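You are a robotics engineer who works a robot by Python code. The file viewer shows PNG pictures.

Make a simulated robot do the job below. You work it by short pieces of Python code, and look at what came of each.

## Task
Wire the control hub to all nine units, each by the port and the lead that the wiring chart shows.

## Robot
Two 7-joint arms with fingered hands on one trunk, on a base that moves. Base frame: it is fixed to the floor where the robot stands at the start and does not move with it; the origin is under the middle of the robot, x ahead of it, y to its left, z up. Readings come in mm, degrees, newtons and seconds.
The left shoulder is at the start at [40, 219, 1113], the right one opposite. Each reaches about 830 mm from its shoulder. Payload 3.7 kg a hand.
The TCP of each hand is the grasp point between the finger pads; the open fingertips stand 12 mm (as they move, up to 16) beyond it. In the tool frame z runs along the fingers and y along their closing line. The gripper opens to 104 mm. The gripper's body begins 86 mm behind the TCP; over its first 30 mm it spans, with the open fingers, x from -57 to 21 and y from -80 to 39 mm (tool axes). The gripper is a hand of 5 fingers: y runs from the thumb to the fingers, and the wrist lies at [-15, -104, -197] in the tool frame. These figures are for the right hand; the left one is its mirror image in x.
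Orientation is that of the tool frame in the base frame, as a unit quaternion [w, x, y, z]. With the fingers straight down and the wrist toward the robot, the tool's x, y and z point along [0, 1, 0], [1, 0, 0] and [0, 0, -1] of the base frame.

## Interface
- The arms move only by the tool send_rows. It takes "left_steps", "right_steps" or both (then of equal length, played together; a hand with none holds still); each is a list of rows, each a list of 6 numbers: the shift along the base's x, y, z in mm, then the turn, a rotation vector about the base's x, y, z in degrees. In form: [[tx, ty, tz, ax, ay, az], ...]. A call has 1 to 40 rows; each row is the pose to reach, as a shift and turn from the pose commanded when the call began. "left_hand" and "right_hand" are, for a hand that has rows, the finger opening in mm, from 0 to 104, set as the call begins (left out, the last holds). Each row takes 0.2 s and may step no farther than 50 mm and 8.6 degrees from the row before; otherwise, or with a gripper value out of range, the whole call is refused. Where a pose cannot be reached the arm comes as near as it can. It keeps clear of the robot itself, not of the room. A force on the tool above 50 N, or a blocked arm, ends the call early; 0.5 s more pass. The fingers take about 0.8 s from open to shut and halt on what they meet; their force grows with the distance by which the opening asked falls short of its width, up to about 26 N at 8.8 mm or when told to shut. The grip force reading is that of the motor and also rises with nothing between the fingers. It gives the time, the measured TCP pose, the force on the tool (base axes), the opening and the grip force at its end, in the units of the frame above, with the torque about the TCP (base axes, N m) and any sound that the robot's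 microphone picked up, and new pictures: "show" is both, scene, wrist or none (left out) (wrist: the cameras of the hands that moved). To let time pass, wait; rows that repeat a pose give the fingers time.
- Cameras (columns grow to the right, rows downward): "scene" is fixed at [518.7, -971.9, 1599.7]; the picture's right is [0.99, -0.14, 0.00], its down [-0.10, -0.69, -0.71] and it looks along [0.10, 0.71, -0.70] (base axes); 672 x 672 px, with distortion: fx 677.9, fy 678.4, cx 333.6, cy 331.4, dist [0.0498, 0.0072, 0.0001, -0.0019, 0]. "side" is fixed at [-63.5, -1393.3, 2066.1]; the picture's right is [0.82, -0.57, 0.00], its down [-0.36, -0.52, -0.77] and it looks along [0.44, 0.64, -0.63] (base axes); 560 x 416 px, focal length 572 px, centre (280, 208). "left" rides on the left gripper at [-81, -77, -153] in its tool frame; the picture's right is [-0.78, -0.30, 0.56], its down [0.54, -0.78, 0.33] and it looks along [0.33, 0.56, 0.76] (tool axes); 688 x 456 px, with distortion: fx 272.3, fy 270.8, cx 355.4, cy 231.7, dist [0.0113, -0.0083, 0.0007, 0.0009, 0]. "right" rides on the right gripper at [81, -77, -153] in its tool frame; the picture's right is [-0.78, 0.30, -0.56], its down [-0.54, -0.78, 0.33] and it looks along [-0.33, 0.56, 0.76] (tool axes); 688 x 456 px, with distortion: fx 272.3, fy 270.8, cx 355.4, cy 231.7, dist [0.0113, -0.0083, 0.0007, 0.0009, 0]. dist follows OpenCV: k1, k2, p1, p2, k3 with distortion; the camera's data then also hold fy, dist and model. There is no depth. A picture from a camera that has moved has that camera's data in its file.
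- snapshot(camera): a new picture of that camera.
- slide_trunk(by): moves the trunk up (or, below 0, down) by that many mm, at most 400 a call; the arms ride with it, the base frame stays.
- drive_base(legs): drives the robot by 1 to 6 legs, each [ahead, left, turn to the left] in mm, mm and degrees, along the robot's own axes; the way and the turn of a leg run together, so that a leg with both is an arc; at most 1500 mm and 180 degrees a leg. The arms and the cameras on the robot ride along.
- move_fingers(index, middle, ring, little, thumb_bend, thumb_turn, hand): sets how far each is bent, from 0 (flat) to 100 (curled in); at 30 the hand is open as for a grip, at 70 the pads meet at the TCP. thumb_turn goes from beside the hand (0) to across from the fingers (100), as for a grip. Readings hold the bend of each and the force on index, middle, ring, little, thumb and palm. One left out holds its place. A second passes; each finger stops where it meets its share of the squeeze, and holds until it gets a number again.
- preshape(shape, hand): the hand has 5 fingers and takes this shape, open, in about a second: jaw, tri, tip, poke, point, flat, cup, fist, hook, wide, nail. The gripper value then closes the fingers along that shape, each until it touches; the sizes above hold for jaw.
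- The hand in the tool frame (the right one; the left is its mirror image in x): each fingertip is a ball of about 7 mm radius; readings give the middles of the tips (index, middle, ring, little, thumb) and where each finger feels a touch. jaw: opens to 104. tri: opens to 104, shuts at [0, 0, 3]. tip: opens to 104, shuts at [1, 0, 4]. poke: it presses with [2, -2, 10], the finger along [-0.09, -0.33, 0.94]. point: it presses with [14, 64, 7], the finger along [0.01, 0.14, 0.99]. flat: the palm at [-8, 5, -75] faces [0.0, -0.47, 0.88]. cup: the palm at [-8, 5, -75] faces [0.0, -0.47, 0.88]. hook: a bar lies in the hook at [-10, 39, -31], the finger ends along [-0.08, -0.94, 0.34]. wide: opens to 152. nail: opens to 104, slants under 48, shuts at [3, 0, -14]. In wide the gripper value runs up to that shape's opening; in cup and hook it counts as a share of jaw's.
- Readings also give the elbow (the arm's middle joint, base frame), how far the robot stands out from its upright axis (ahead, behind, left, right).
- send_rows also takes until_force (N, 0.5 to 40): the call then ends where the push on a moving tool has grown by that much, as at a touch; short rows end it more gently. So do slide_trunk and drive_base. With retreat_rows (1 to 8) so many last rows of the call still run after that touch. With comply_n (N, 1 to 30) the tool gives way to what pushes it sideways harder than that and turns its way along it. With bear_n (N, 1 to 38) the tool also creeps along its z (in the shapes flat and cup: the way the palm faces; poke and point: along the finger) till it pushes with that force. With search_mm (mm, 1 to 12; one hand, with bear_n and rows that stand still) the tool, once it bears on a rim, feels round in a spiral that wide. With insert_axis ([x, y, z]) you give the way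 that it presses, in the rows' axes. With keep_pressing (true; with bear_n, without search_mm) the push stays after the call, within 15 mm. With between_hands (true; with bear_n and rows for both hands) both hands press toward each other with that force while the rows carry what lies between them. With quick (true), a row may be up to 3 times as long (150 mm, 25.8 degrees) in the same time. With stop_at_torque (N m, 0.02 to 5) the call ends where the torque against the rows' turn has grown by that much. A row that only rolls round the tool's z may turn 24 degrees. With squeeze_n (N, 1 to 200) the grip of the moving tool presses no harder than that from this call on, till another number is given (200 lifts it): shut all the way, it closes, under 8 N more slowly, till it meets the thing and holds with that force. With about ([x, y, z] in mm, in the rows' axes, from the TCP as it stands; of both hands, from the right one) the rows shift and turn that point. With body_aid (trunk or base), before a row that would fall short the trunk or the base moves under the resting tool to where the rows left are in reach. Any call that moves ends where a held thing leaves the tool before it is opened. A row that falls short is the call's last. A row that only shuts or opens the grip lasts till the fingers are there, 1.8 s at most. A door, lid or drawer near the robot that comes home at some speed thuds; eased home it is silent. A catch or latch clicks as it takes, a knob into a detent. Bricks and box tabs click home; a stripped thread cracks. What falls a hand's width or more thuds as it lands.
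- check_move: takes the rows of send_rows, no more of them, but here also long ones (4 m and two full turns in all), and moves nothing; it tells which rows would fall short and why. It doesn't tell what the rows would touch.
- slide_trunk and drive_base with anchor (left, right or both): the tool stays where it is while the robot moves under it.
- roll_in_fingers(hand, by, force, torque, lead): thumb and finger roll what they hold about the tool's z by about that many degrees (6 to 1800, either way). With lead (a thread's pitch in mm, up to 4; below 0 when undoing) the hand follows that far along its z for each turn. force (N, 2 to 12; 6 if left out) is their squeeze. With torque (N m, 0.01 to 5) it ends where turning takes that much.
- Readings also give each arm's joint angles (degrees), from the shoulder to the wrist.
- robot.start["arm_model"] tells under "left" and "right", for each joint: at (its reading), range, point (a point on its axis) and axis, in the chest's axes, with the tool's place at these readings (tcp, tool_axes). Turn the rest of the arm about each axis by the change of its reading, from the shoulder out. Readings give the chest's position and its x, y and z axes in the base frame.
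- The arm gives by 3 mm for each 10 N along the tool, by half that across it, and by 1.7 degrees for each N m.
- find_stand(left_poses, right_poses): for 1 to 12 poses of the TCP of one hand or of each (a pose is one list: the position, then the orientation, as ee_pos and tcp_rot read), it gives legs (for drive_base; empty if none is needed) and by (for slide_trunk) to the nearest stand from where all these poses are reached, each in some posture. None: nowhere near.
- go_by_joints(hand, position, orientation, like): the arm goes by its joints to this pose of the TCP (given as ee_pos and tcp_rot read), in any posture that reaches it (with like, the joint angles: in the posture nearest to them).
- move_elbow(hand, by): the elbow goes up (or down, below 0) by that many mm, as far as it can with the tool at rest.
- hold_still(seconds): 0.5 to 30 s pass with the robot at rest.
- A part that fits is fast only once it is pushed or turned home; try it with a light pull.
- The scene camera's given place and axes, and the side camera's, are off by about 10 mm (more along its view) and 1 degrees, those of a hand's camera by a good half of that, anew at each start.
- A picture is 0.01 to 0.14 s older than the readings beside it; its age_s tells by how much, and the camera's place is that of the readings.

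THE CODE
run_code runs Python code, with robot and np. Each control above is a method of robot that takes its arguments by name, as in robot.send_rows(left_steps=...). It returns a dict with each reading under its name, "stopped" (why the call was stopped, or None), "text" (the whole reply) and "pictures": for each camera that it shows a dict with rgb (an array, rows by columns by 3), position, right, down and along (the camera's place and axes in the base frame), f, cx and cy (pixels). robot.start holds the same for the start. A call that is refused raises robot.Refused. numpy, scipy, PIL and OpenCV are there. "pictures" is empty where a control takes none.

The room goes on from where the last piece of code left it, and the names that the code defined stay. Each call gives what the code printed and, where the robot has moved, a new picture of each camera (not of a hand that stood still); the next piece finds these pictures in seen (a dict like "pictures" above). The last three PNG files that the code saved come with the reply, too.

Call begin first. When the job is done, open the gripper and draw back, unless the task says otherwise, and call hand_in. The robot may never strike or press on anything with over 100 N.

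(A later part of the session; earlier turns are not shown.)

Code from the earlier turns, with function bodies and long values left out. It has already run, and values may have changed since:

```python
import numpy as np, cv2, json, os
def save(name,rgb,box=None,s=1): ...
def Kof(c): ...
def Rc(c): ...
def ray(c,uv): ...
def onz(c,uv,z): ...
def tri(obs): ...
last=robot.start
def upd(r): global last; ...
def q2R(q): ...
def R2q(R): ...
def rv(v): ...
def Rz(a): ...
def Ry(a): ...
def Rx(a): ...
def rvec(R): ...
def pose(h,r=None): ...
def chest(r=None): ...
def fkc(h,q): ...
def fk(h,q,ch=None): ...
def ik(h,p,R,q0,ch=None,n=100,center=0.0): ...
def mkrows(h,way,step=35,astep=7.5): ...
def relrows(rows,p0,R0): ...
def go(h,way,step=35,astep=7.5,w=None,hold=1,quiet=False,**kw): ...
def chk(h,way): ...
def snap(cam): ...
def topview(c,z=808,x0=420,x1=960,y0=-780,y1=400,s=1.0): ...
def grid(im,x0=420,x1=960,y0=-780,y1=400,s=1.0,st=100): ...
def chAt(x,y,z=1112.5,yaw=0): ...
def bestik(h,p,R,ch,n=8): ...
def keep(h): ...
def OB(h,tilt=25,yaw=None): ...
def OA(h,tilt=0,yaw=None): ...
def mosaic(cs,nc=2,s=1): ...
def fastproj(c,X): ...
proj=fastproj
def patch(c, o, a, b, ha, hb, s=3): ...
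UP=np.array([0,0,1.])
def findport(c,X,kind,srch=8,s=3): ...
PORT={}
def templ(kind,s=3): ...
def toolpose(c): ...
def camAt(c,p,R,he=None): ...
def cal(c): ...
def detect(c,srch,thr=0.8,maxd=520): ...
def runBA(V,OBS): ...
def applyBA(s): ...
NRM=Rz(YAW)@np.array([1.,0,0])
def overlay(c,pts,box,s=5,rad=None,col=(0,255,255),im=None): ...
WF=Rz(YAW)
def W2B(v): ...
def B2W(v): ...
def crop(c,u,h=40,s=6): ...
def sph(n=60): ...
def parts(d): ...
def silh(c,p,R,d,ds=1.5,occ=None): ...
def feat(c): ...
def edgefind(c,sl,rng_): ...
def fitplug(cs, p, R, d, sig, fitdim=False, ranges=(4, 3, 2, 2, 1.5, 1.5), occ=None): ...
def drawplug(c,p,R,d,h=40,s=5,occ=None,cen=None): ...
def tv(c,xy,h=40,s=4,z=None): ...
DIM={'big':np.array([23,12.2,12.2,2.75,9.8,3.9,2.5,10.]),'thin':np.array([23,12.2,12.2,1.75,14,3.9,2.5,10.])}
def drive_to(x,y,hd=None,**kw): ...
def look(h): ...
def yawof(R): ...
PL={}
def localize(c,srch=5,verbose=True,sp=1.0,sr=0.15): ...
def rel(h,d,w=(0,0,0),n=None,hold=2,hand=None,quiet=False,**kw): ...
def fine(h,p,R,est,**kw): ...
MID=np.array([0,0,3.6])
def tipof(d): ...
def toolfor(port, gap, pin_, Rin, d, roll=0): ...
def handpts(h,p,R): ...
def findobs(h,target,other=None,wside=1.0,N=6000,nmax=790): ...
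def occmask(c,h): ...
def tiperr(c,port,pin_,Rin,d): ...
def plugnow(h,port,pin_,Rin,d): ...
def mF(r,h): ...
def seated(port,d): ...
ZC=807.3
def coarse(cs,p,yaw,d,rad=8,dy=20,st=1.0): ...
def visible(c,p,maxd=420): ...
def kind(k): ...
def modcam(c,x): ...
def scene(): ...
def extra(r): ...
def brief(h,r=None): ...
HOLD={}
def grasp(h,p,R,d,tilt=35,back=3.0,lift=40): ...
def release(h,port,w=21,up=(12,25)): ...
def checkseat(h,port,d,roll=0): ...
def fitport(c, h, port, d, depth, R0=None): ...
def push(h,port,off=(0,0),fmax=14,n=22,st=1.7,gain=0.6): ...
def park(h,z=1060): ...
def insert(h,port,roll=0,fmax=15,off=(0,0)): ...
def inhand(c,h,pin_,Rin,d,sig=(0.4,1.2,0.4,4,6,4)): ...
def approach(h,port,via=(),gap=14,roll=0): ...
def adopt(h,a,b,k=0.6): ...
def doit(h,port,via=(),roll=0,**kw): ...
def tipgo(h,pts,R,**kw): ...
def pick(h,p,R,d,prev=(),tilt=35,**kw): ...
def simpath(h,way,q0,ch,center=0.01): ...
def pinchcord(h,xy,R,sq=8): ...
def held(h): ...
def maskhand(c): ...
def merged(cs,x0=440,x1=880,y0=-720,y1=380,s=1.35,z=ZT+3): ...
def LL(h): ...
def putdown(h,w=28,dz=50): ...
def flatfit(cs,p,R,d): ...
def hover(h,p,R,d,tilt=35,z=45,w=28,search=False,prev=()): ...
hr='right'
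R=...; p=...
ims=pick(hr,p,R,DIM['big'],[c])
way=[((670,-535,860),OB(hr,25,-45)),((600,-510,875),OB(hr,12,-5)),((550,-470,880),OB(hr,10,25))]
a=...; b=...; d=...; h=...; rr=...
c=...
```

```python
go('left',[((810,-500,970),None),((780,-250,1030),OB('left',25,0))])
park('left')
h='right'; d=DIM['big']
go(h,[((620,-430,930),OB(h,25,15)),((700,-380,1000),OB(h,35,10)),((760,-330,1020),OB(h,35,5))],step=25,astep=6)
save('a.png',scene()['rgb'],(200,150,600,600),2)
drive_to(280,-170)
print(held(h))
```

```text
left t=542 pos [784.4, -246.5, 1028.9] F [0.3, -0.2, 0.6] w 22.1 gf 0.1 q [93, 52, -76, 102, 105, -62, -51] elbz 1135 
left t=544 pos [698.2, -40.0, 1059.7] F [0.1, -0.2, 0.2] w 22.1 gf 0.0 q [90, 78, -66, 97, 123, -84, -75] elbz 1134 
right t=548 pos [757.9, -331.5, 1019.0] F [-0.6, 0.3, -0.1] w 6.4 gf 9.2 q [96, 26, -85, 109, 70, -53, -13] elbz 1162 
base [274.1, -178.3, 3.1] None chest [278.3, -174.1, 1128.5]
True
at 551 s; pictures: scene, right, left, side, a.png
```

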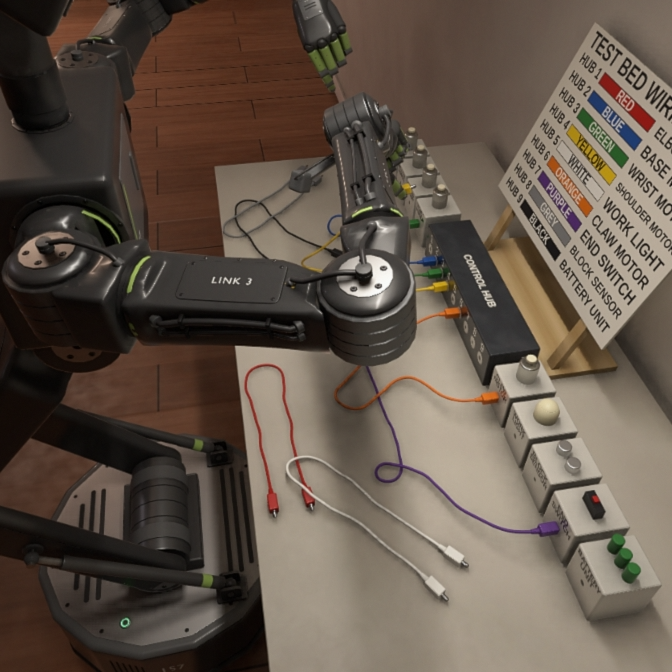

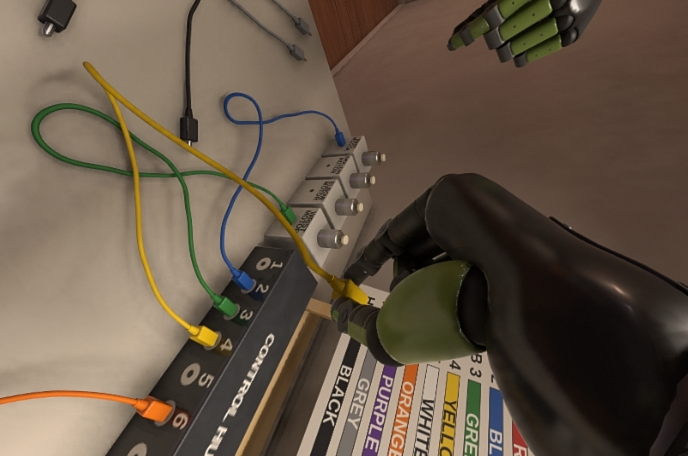

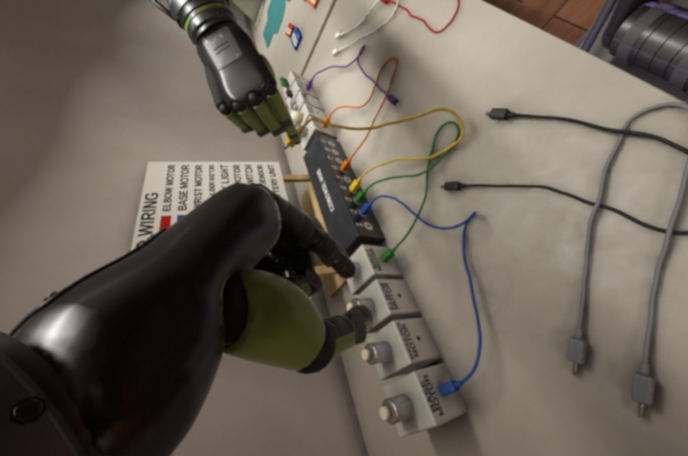

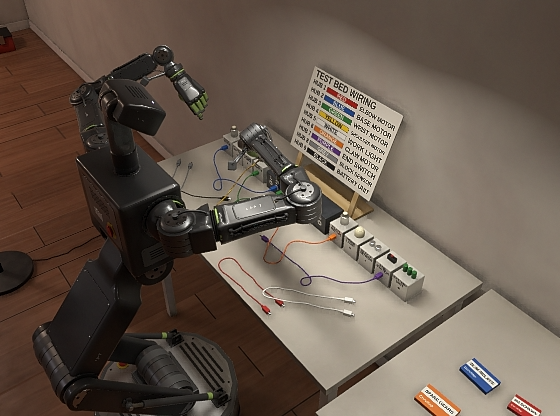

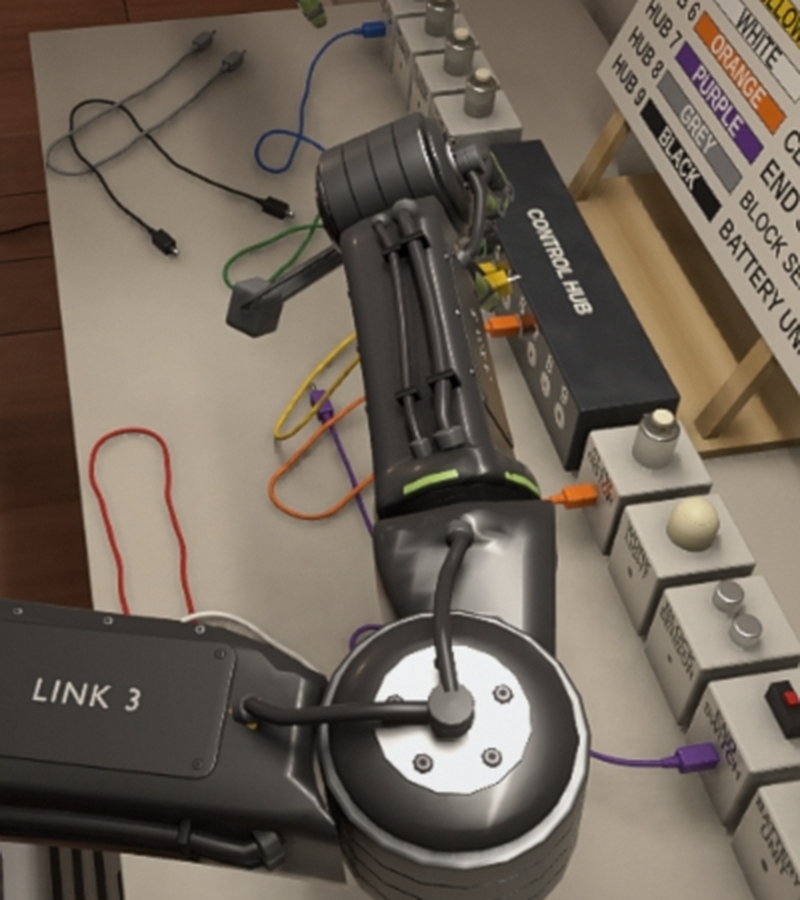

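```python
drive_to(280,35,hd=2)
pin_,Rin,_=HOLD[h]; T,Rt=toolfor('shoulder',14,pin_,Rin,d)
via=[((790,215,960),OB(h,35,5)),((795,225,900),OB(h,35,5))]
rr=chk(h,via+[(T,Rt),(T+NRM*28,Rt)])
if 'every row' in rr['text']:
    ims=doit(h,'shoulder',via); save('a.png',np.hstack(ims))
```

```text
base [285.9, 36.4, 2.7] None chest [284.6, 39.0, 1129.7]
every row is in reach
right fingertips at the last pose, as now bent (base frame): [[825.0, 209.0, 836.0], [797.0, 196.0, 892.0], [807.0, 193.0, 908.0], [813.0, 193.0, 920.0], [826.0, 186.0, 838.0]]
right t=556 pos [796.6, 197.9, 839.6] F [0.2, 0.2, -0.4] w 6.4 gf 9.0 q [77, 9, -95, 88, 45, -42, -5] elbz 1054 
inhand shift [ 0.22 -1.32  0.71] turn [ -3.55 -14.15  -2.84] fit 0.2 0.98
plug has shifted; stop to look
at 556 s; pictures: scene, right, left, side, a.png
```

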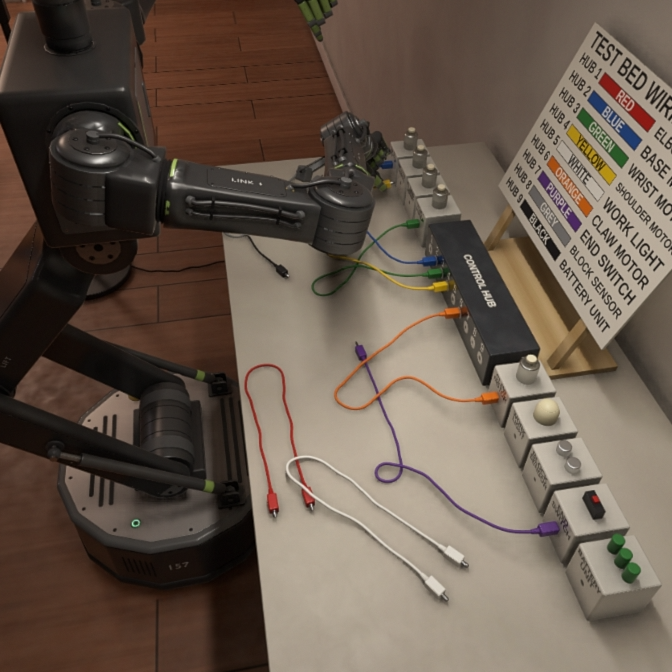

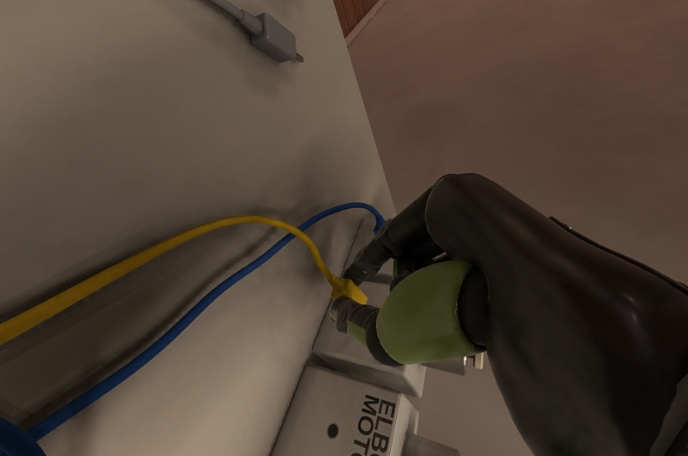

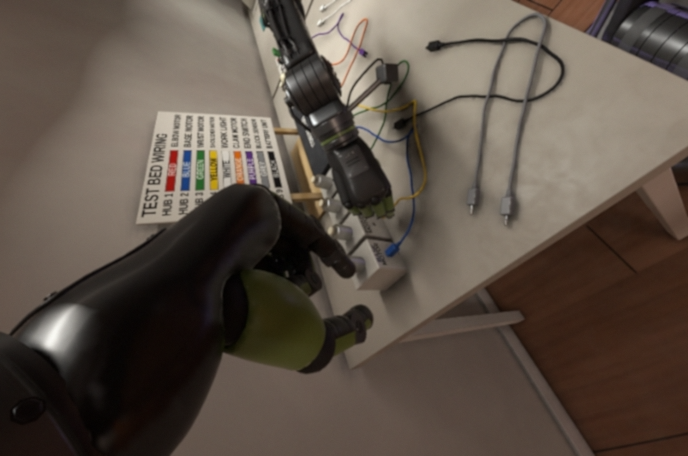

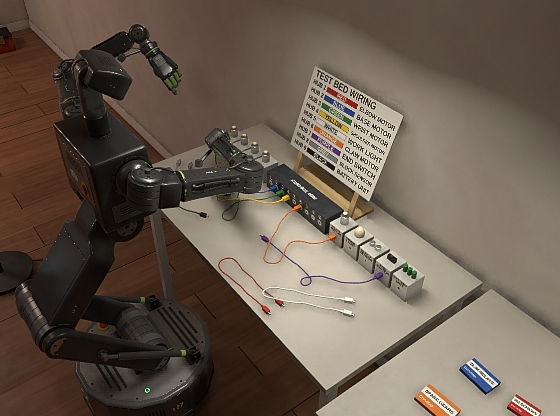

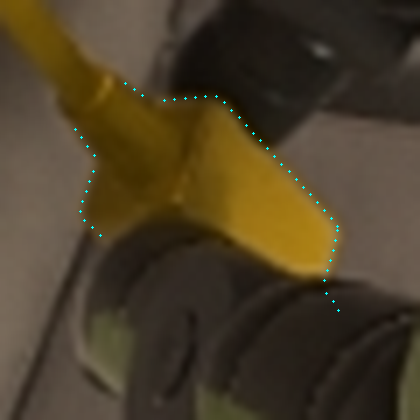

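```python
def insert_tilted(h,port,a,b,tilt=35):
    pin_,Rin,d=HOLD[h]
    a,b,im=inhand(LL(h),h,a,b,d); w=rvec(Rin.T@b); print('turn in hand',w)
    R1=Rin@rv([0,0,0.6*w[2]])           # plug once straightened
    b1=R1@rv([0,w[1],0])                # plug as it is now
    Rt=WF@R1.T; tip=a+b1@tipof(d)
    for gap in (8,4,2):
        c=LL(h); fine(h,PORT[port]-NRM*gap-Rt@tip,Rt,c['tool'],n=2,quiet=True)
    for i in range(6):
        c=LL(h); e=B2W(c['tool'][0]+c['tool'][1]@tip-PORT[port])
        r=rel(h,W2B([1.3,-0.6*e[1],-0.6*e[2]]),n=1,hold=3,quiet=True); F=mF(r,h); print(e,F)
        if -F[0]>1.6 or e[0]>2: break
    piv=np.array([0,a[1],3.6]); a1=piv+R1@b1.T@(a-piv)
    dz=(Rt@(tip-(a1+R1@tipof(d))))[2]; print('raise',dz)
    r=rel(h,W2B([0.3,0,dz]),n=6,hold=3,quiet=True); print(mF(r,h))
    c=LL(h); a2,b2,im2=inhand(c,h,a1,R1,d); HOLD[h]=[a1,R1,d]; tiperr(c,port,a1,R1,d)
    return np.abs(rvec(R1.T@b2)[1:]).max(),[im,im2]
a,b,im=inhand(LL(h),h,*HOLD[h])
dev,ims=insert_tilted(h,'shoulder',a,b)
if dev<6 and push(h,'shoulder',off=np.zeros(2)): ims.append(release(h,'shoulder'))
save('a.png',np.hstack(ims))
```

```text
inhand shift [ 0.25 -1.33  0.72] turn [ -3.02 -13.88  -2.86] fit 0.17 1.0
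inhand shift [ 0.02 -0.06  0.  ] turn [-2.12 -0.98 -0.33] fit 0.22 0.96
turn in hand [ -5.11 -14.81  -3.42]
[-3.27 -0.94 -0.71] [ 0.22  0.38 -0.22]
[-2.83 -0.57  1.05] [-1.1  -0.68  0.12]
[0.49 0.08 0.07] [-2.03 -1.79  0.54]
raise 6.460632975668786
[-2.08 -0.18 -0.73]
inhand shift [-0.18  1.23 -1.26] turn [12.82  0.78  5.53] fit 0.47 0.53
tip-port (n,l,z) [ 1.63 -1.08 -0.23] turn [-0.03  0.25 -0.11]
[[  2.2   3.7   4.2   4.4   5.    5.3   6.2   6.2]
 [  1.2   0.9   0.5  -0.3   0.7   1.1   0.4   0.6]
 [  1.1  -0.2  -0.3  -0.7   1.1   0.7   0.9   0.9]
 [ -2.2  -4.7  -5.7  -7.3  -9.6 -10.5 -13.4 -16.7]
 [ -0.7  -0.3   0.3  -0.9  -1.4  -1.7  -1.2  -2.2]
 [ -0.5  -0.4  -0.6   0.1   0.1   0.4   1.3   1.1]]
NO SNAP
at 572 s; pictures: scene, right, side, a.png
```

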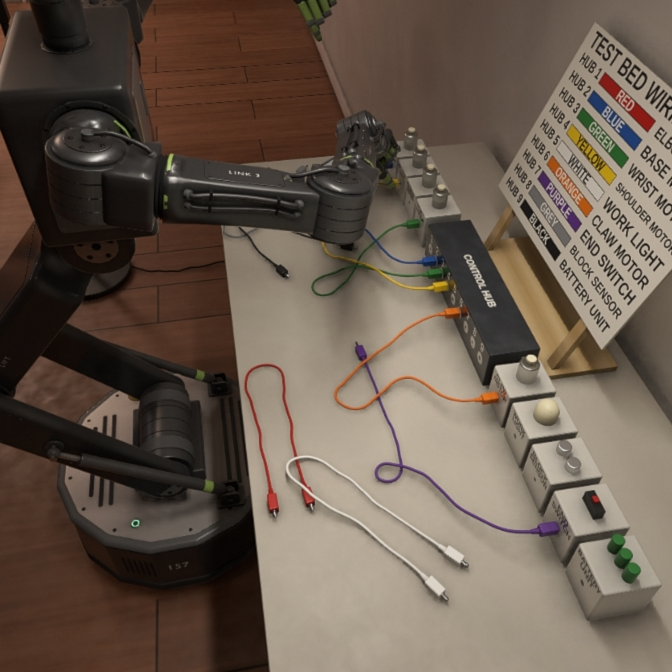

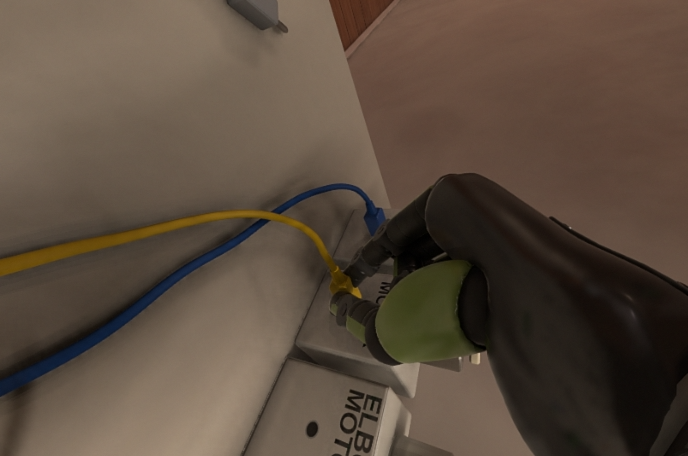

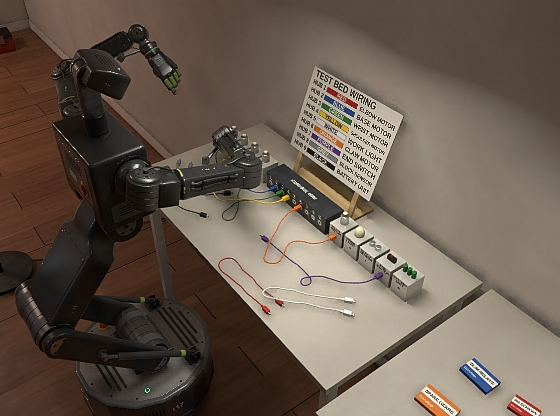

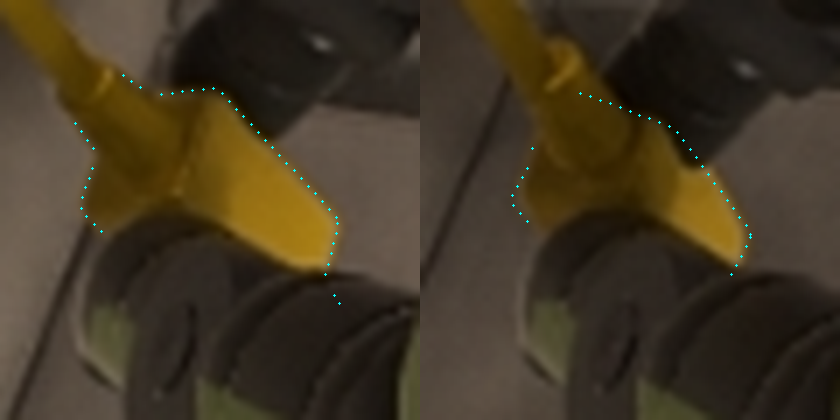

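```python
c=LL(h); pw,Rw,e1,e2,an,fr,oc=fitport(c,h,'shoulder',d,3,WF@Rz(-6)); print(e1,e2,an,fr,last[h+'_fingertips']); ims=[drawplug(c,pw,Rw,d,30,7,oc)]
r=rel(h,-NRM*8,n=3,hold=3,quiet=True); print(mF(r,h))
c=LL(h); pw,Rw,e1,e2,an,fr,oc=fitport(c,h,'shoulder',d,3,WF@Rz(-6)); print(e1,e2,an,fr,last[h+'_fingertips']); ims+=[drawplug(c,pw,Rw,d,30,7,oc),drawplug(c,*seated('shoulder',d),d,30,7,cen=pw)]
tiperr(c,'shoulder',*HOLD[h])
save('a.png',np.hstack(ims))
```

```text
[3.68 0.51 0.2 ] [3.42 0.38 0.34] [ 2.9  -0.48 -3.58] 0.6666666666666666 [[2.2, 8.5, 4.1], [-8.3, -2.5, -57.8], [-25.2, -3.5, -66.2], [-36.8, -4.4, -70.3], [2.6, -9.4, 1.8]]
[-6.2  -1.23  0.66]
[ 2.85 -1.41  0.48] [ 4.61 -0.52 -0.48] [-2.29 -1.93 -3.66] 0.825 [[2.2, 8.5, 4.1], [-8.3, -2.5, -57.8], [-25.2, -3.5, -66.2], [-36.8, -4.4, -70.3], [0.2, -10.2, 2.3]]
tip-port (n,l,z) [ 4.76 -1.16 -0.35] turn [0.06 0.35 0.01]
at 573 s; pictures: scene, side, a.png
```

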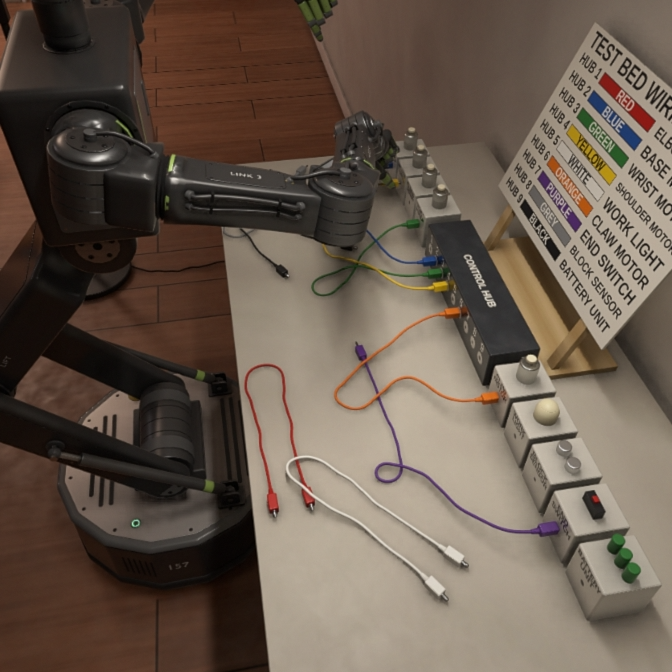

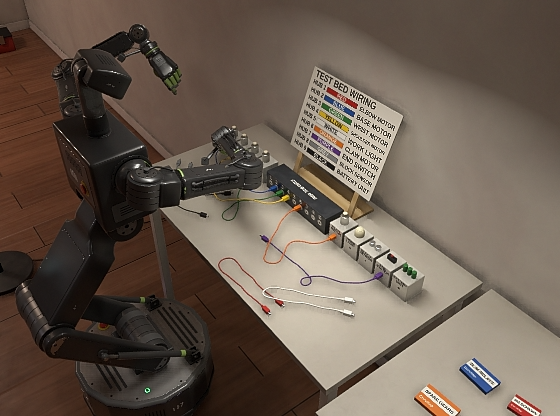

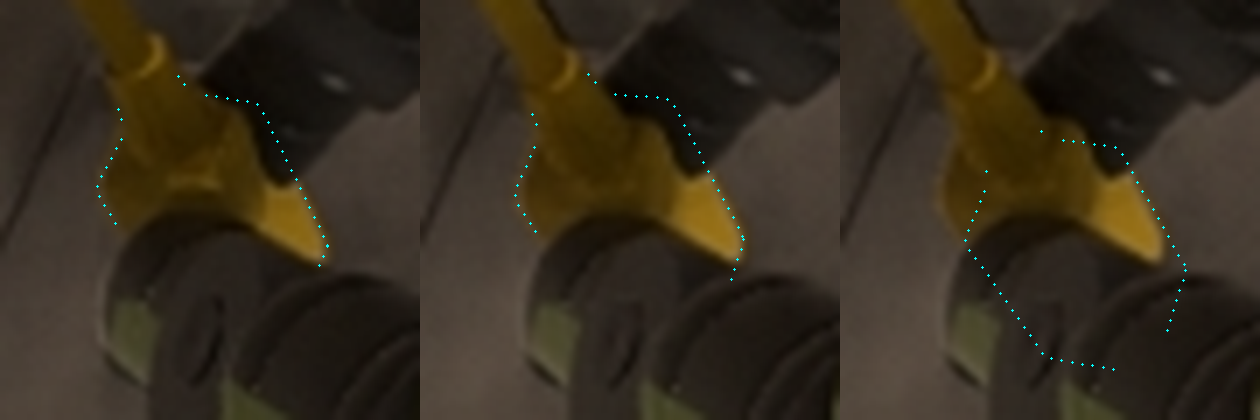

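```python
r=rel(h,-NRM*4.5,n=2,hold=3,quiet=True); print(mF(r,h))
r=rel(h,[0,0,0],n=1,hold=3,hand=24,quiet=True); print(mF(r,h),r[h+'_fingertips'])
c=LL(h); pw,Rw,e1,e2,an,fr,oc=fitport(c,h,'shoulder',d,3); print(e1,e2,an,fr)
save('a.png',np.hstack([drawplug(c,pw,Rw,d,45,6),drawplug(c,*seated('shoulder',d),d,45,6,cen=pw)]))
```

```text
[-3.5  -1.81  0.33]
[-0.94 -0.27 -0.01] [[0.3, 19.8, 4.7], [-8.6, -3.9, -47.9], [-25.0, -6.7, -55.2], [-36.2, -7.7, -62.3], [0.3, -20.5, 3.6]]
[ 2.04 -0.61  1.47] [4.11 0.4  0.37] [-5.82 -3.33  0.65] 0.9
at 576 s; pictures: scene, right, side, a.png
```

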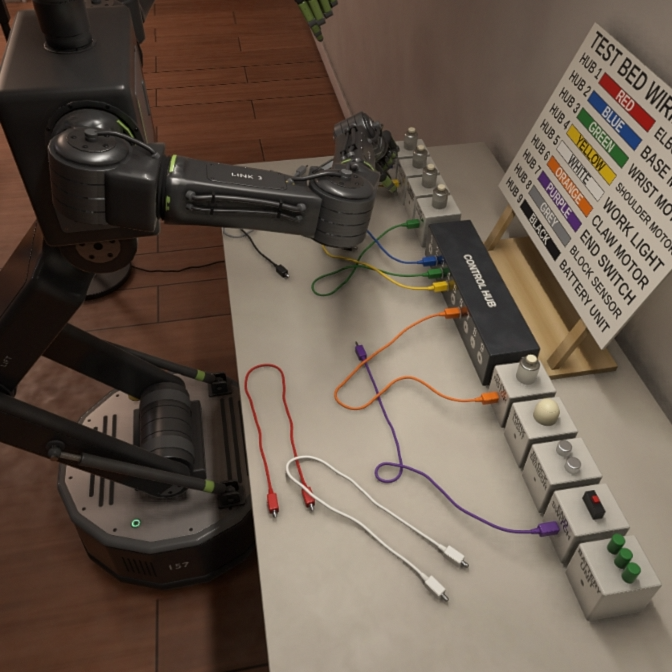

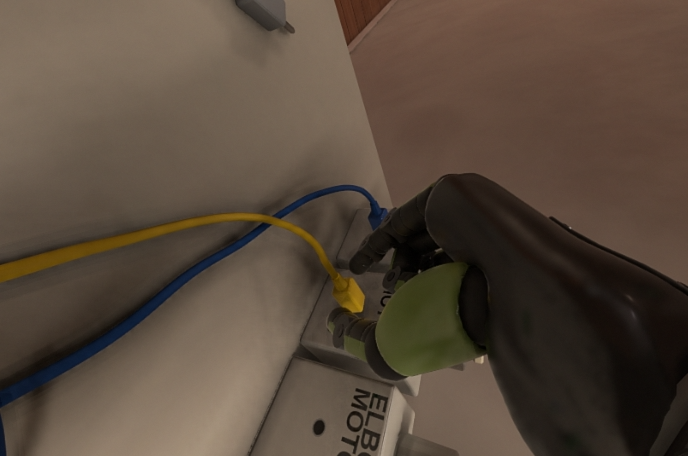

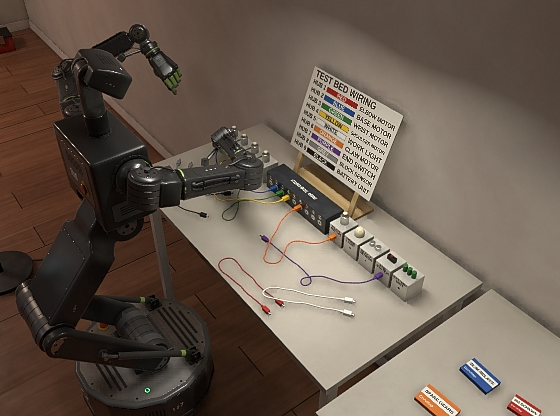

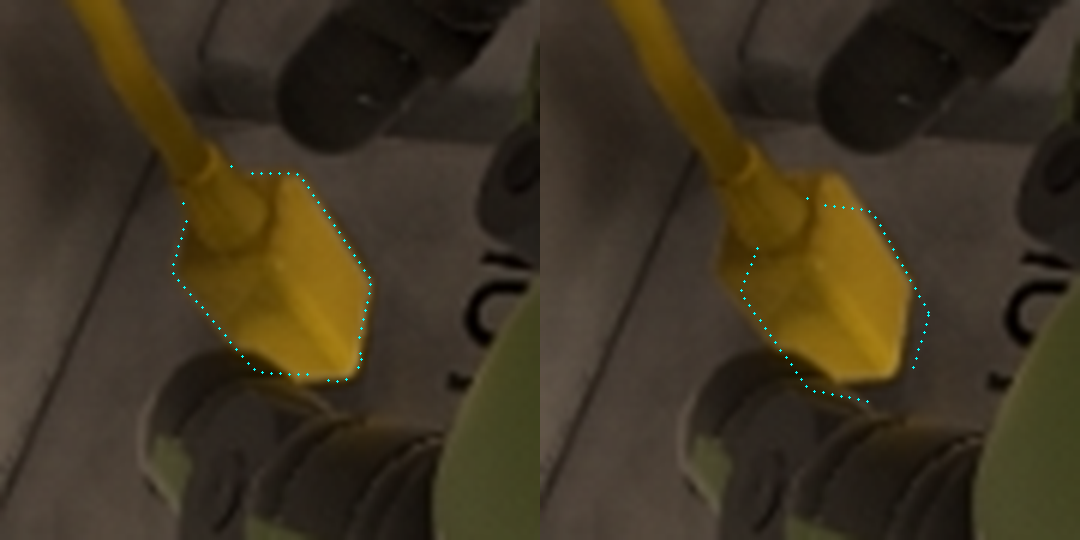

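```python
def regrip(h,port,depth,dz=-0.7,back=2.8,tilt=35):
    d=HOLD[h][2]; Rt=OB(h,tilt); pc=PORT[port]+NRM*(depth-tipof(d)[0])+UP*dz; T=pc-NRM*back-Rt@MID
    for i in range(2):
        c=LL(h); print('off',B2W(c['tool'][0]-T)); fine(h,T,Rt,c['tool'],n=2,quiet=True)
    c=LL(h); print('off',B2W(c['tool'][0]-T))
    rel(h,[0,0,0],n=1,hold=3,hand=0,squeeze_n=6,quiet=True); r=rel(h,[0,0,0],n=1,hold=2,hand=0,squeeze_n=20,quiet=True)
    print(r[h+'_fingertips'],mF(r,h))
    c=LL(h); HOLD[h]=[c['tool'][1].T@(pc-c['tool'][0]),OB(h,tilt,0).T,d]
regrip(h,'shoulder',4.1)
if push(h,'shoulder',off=np.zeros(2)): save('a.png',release(h,'shoulder'))
else:
    c=LL(h); pw,Rw,e1,e2,an,fr,oc=fitport(c,h,'shoulder',d,4); print(e1,e2,an,fr); save('a.png',drawplug(c,pw,Rw,d,30,7,oc))
```

```text
off [-1.22  0.92  0.95]
off [-1.14 -0.34 -1.09]
off [0.43 0.37 0.1 ]
[[0.6, 9.5, 3.5], [-7.7, -1.8, -57.3], [-24.7, -5.7, -65.0], [-37.2, -6.1, -70.2], [-0.3, -11.8, 3.8]] [ 0.73  0.02 -0.08]
   >> heard: snap
[[  5.4   5.    5.2   5.6   6.6   9.9   9.9  10.2]
 [ -0.4   1.4   1.6   0.5  -0.1   0.3  -0.5  -0.2]
 [  0.2  -0.2  -0.3   0.6   0.9   1.1   0.1   0.4]
 [ -2.9  -4.6  -6.8  -9.1  -9.5  -8.5  -9.  -10.3]
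 [ -0.2  -0.6  -0.8   0.4  -0.2   0.4  -0.4  -1.4]
 [  0.4  -0.    0.4   0.1   0.4   0.2   1.    1.3]]
snap
opened [-0.86  0.43 -0.05] [0.0, 0.1, 0.1, 0.1, 0.0, 0.1]
right t=593 pos [786.9, 196.0, 889.7] F [0.0, 0.3, 0.5] w 20.4 gf 0.0 q [82, 11, -93, 94, 48, -46, -3] elbz 1086 
seat shoulder [-0.6   0.08  0.21] [-8.27 -0.16 -0.23] 0.27 0.94
at 593 s; pictures: scene, right, side, a.png
```

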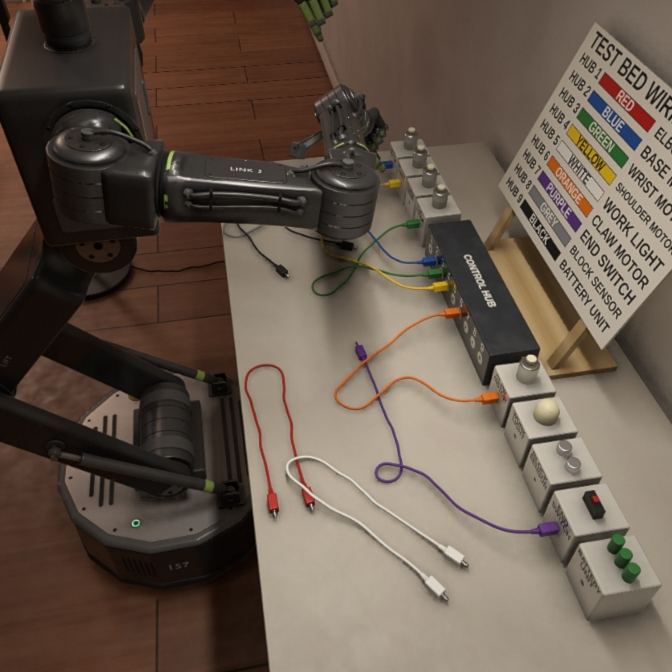

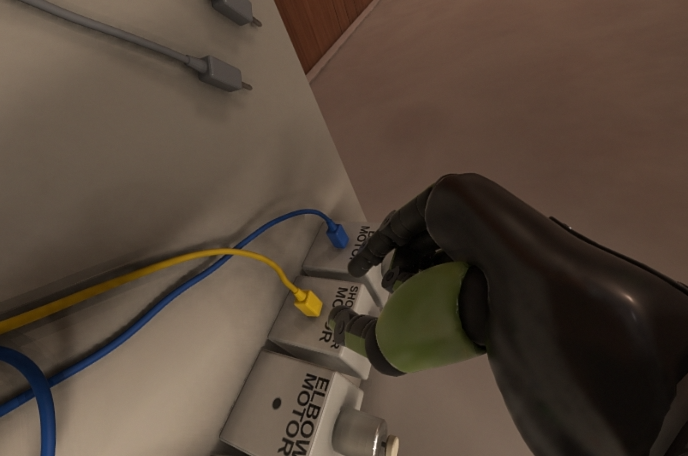

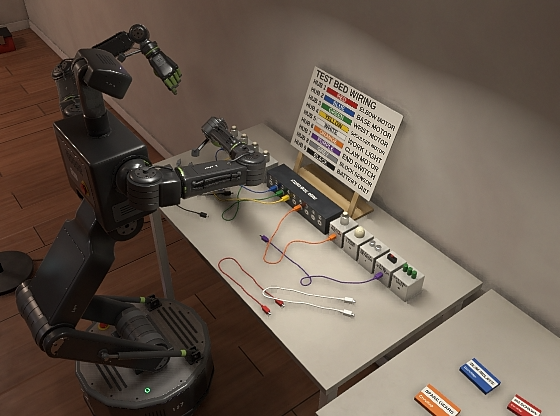

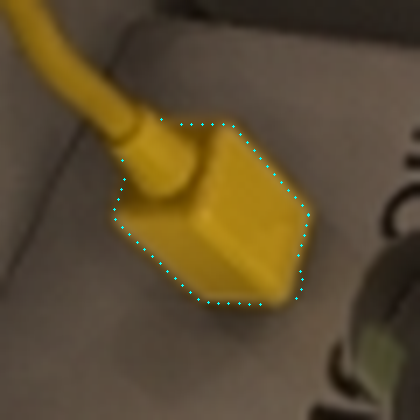

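```python
cs=[]
for p,R in [((730,130,990),OB(h,12,0)),((720,-10,980),OB(h,5,-5)),((730,-250,970),OB(h,5,-15))]:
    r=go(h,[(p,R)],hold=3); cs.append(LL(h))
cl=LL('left')
save('a.png',merged(cs,440,880,-420,380,1.8))
```

```text
right t=594 pos [729.0, 128.1, 988.9] F [0.7, -0.8, 0.5] w 20.4 gf 0.1 q [93, 22, -84, 100, 89, -58, -11] elbz 1148 
right t=596 pos [719.1, -9.3, 984.4] F [0.6, -0.3, -0.4] w 20.4 gf 0.0 q [89, 44, -78, 110, 99, -64, -18] elbz 1130 
right t=598 pos [729.4, -249.8, 964.8] F [0.7, -0.2, 0.1] w 20.4 gf 0.0 q [80, 77, -72, 105, 114, -69, -49] elbz 1122
at 598 s; pictures: scene, right, side, a.png
```

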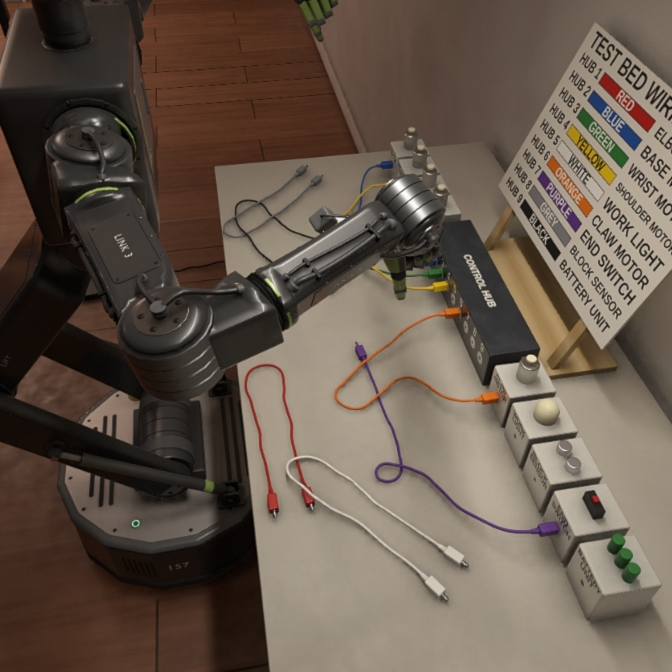

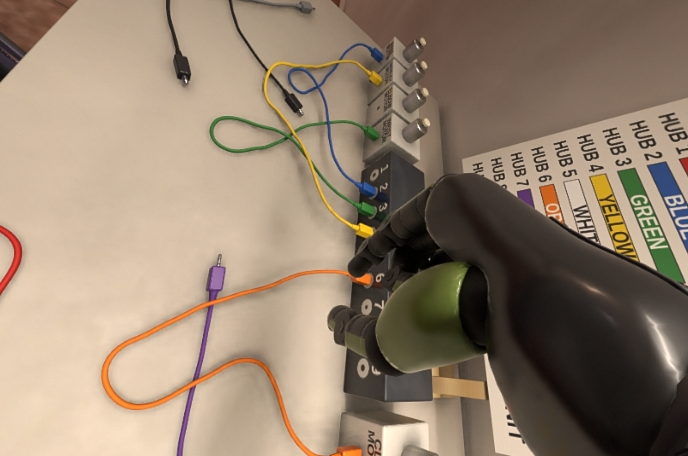

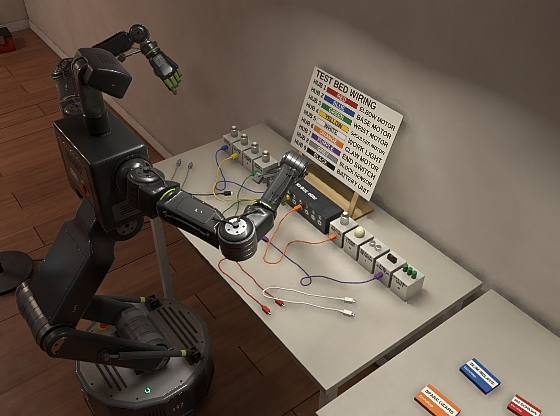

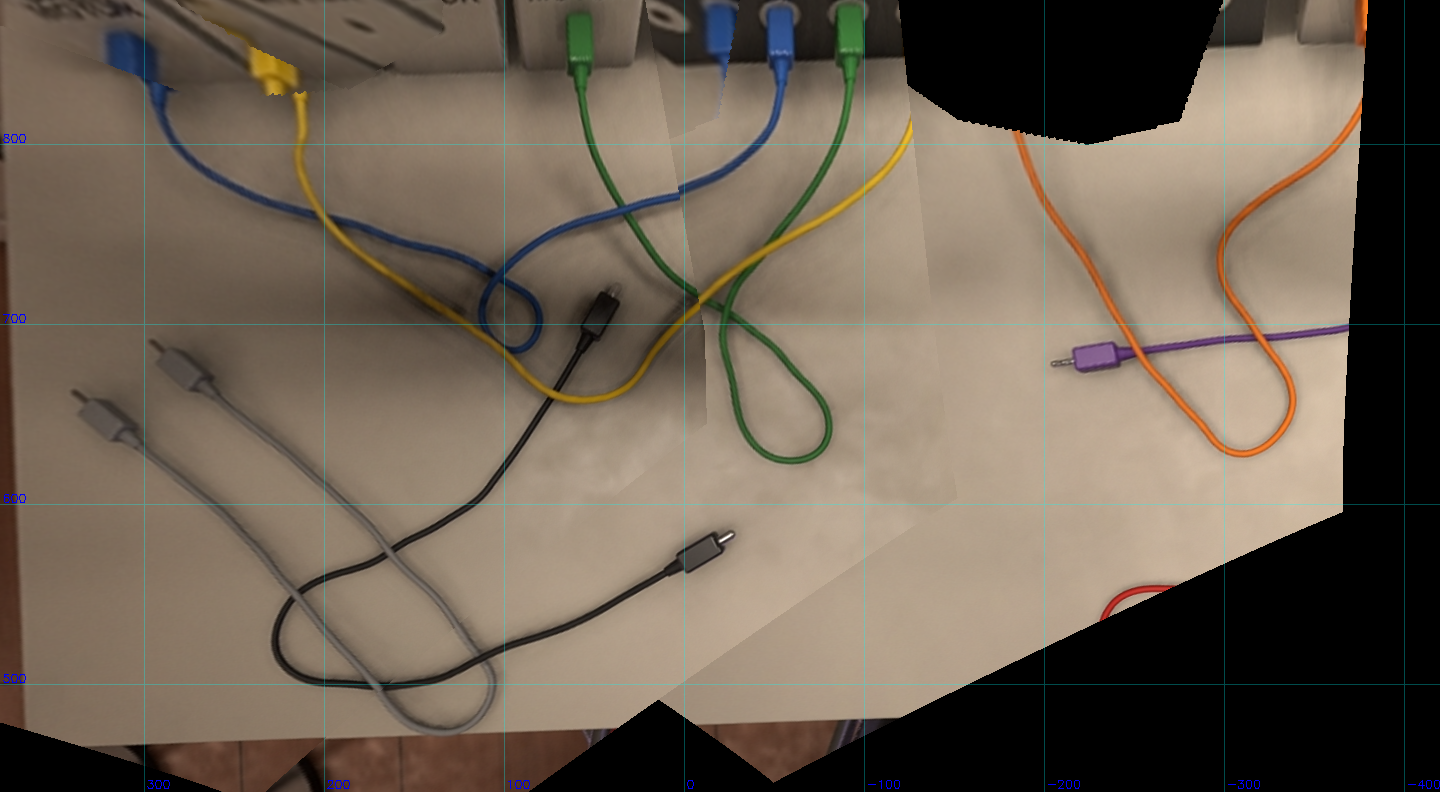

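```python
d=DIM['thin']; c=cs[-1]; p,R=coarse([c],np.array([682,-229,ZC]),97,d,rad=5,dy=12); p,R,m,fr=flatfit([c],p,R,d); print(p,yawof(R),m,fr); PL['puA']=(p,R); cpu=c
park('right')
drive_to(235,-340)
import inspect
_g=grasp
def grasp(h,p,R,d,tilt=35,back=2.0,lift=40): return _g(h,p,R,d,tilt,back,lift)
h='left'
way=[(p+[20,40,170],OB(h,25,60)),(p+[0,0,90],OB(h,35,yawof(R)))]
rr=chk(h,way+[(p+[0,0,5],OB(h,35,yawof(R)))])
if 'every row' in rr['text']:
    go(h,way,w=28); ims=pick(h,p,R,d,[cpu],w=25); save('a.png',np.hstack(ims)); print(held(h),last[h+'_fingertips'])
```

```text
[ 681.02 -229.73  807.3 ] 98.62828204705288 0.20497379721022957 1.0
right t=600 pos [707.3, -332.9, 1062.4] F [-0.2, -0.7, 0.8] w 20.4 gf 0.1 q [86, 86, -63, 99, 124, -84, -76] elbz 1141 
base [235.6, -342.9, 3.3] None chest [233.9, -346.0, 1133.7]
every row is in reach
left fingertips at the last pose, as now bent (base frame): [[699.0, -222.0, 808.0], [681.0, -247.0, 855.0], [676.0, -239.0, 871.0], [675.0, -234.0, 883.0], [664.0, -229.0, 810.0]]
left t=607 pos [679.8, -226.0, 894.2] F [-0.6, 0.1, 0.2] w 24.6 gf 0.0 q [86, 13, -99, 106, 48, -116, 80] elbz 1110 
left t=608 pos [681.8, -238.0, 852.8] F [0.0, -0.3, 0.5] w 23.8 gf 0.1 q [82, 11, -102, 102, 44, -114, 82] elbz 1082 
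hover fit [ 680.77 -229.67  807.3 ] 98.6 0.28 0.91
   >> stopped in row 6 (left hand): the force on the tool changed by as much as was asked; the commanded pose now lies on the row's line, as far along as the tool got
at grasp, off by [1.16 0.   0.55]
prior in hand [-0.68 -0.7   6.22] w 3.7 [14.6, 0.1, 0.0, 0.0, 13.1, 0.0]
left t=616 pos [681.0, -234.8, 850.4] F [-0.1, -0.3, 0.7] w 1.8 gf 9.2 q [86, 10, -107, 103, 49, -110, 86] elbz 1110 
inhand shift [-0.34 -1.24 -1.11] turn [ 3.79 -8.19 -5.26] fit 0.19 0.87
True [[-1.4, 10.5, 5.5], [7.8, -2.4, -59.3], [24.5, -3.8, -64.8], [37.1, -4.6, -69.7], [1.0, -11.6, 3.7]]
at 616 s; pictures: scene, right, left, side, a.png
```

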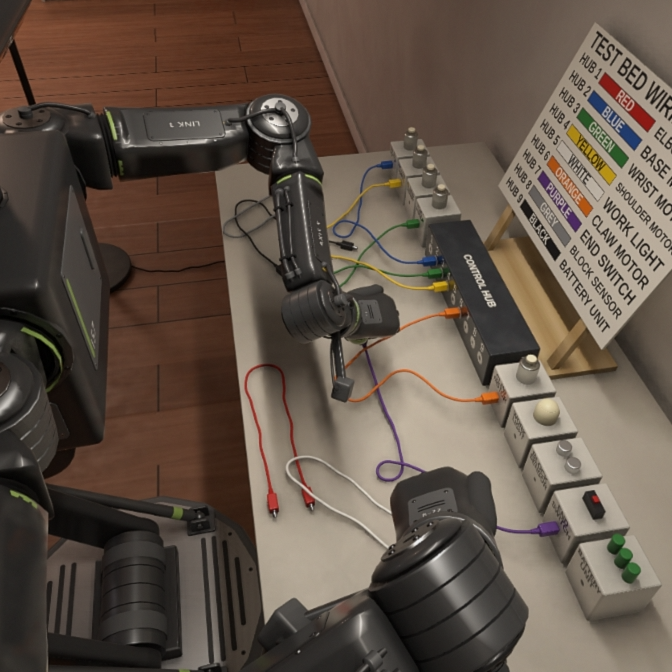

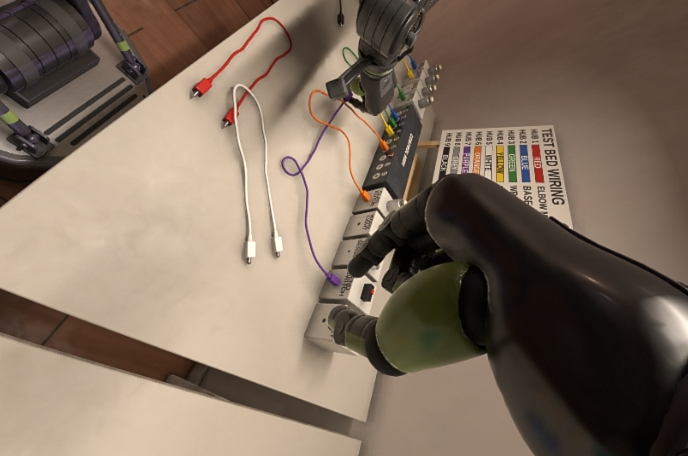

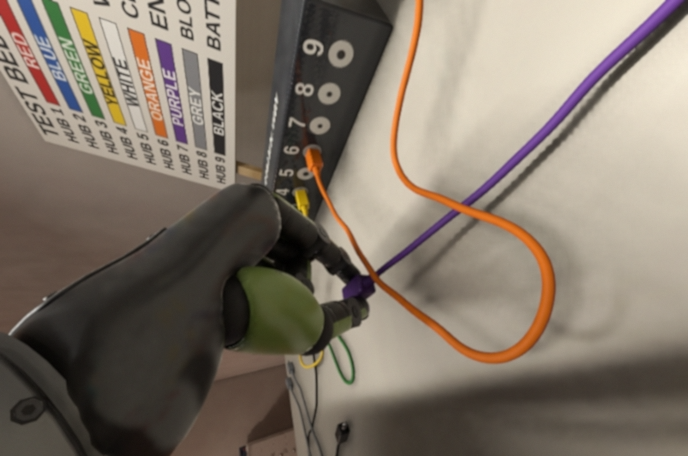

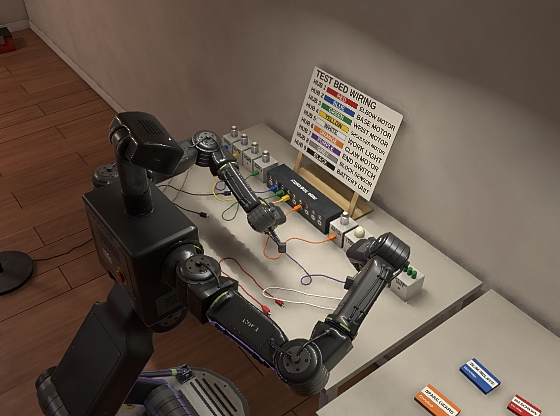

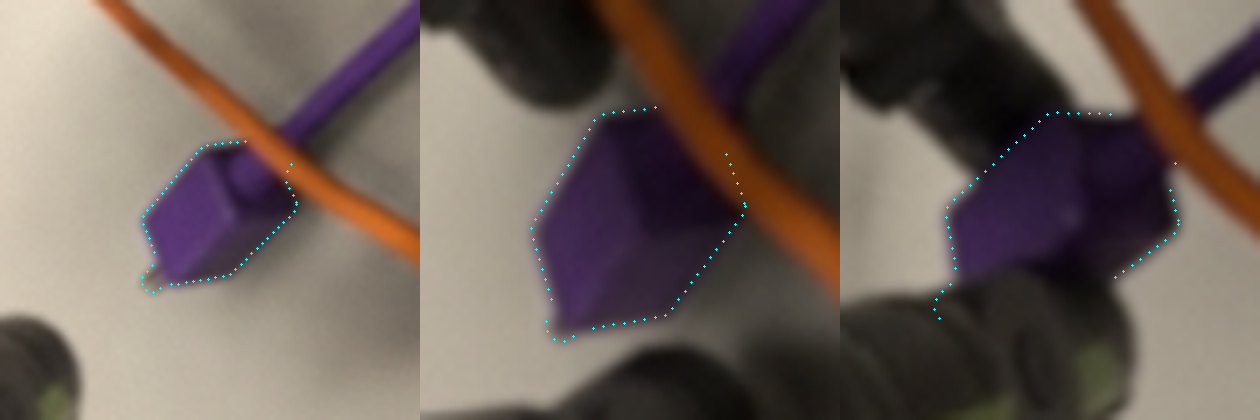

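```python
p0=putdown(h,dz=55)
c1=LL(h)
go(h,[((740,-200,930),OB(h,25,10))],w=20,hold=3); c2=LL(h)
def colormask(c,name):
    hsv=cv2.cvtColor(c['rgb'],cv2.COLOR_RGB2HSV).astype(int); H,S_,V_=hsv[...,0],hsv[...,1],hsv[...,2]
    return {'orange':(H>=5)&(H<=17)&(S_>170),'yellow':(H>=18)&(H<=32)&(S_>170),'purple':(H>=125)&(H<=160)&(S_>70),'red':((H<=4)|(H>=172))&(S_>150)}[name]
def cord3d(cs,name,axis,val,rngo,zr=(802,850)):
    # where the cord cuts the plane x=val (axis 0) or y=val (axis 1)
    A,Z=np.meshgrid(np.arange(*rngo,0.5),np.arange(*zr,0.5)); P=np.zeros(A.shape+(3,)); P[...,axis]=val; P[...,1-axis]=A; P[...,2]=Z
    sc=np.ones(A.shape)
    for c in cs:
        U=proj(c,P).astype(np.float32); sc*=cv2.remap(colormask(c,name).astype(np.float32),U[...,0],U[...,1],cv2.INTER_LINEAR)
    m=sc>0.5
    return (P[m].mean(0),int(m.sum())) if m.any() else None
for x in (690,710,730,750,770,790): print(cord3d([c1,c2],'orange',0,x,(-265,-180)))
save('a.png',np.hstack([c1['rgb'],c2['rgb']]))
```

```text
>> stopped in row 9 (left hand): the force on the tool changed by as much as was asked; the commanded pose now lies on the row's line, as far along as the tool got
left t=622 pos [680.4, -232.3, 871.8] F [-0.2, -0.4, -0.6] w 29.0 gf 0.1 q [87, 11, -104, 104, 49, -112, 84] elbz 1115 
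left t=625 pos [740.3, -201.6, 927.8] F [-0.2, 0.3, -0.9] w 19.8 gf 0.1 q [110, 46, -121, 108, 94, -27, -31] elbz 1209 
(array([ 690.  , -246.62,  812.98]), 25)
(array([ 710.  , -235.32,  816.82]), 22)
(array([ 730.  , -225.  ,  820.21]), 21)
(array([ 750.  , -211.06,  824.38]), 16)
(array([ 770.  , -201.06,  828.33]), 9)
(array([ 790.  , -195.38,  833.96]), 12)
at 625 s; pictures: scene, left, side, a.png
```

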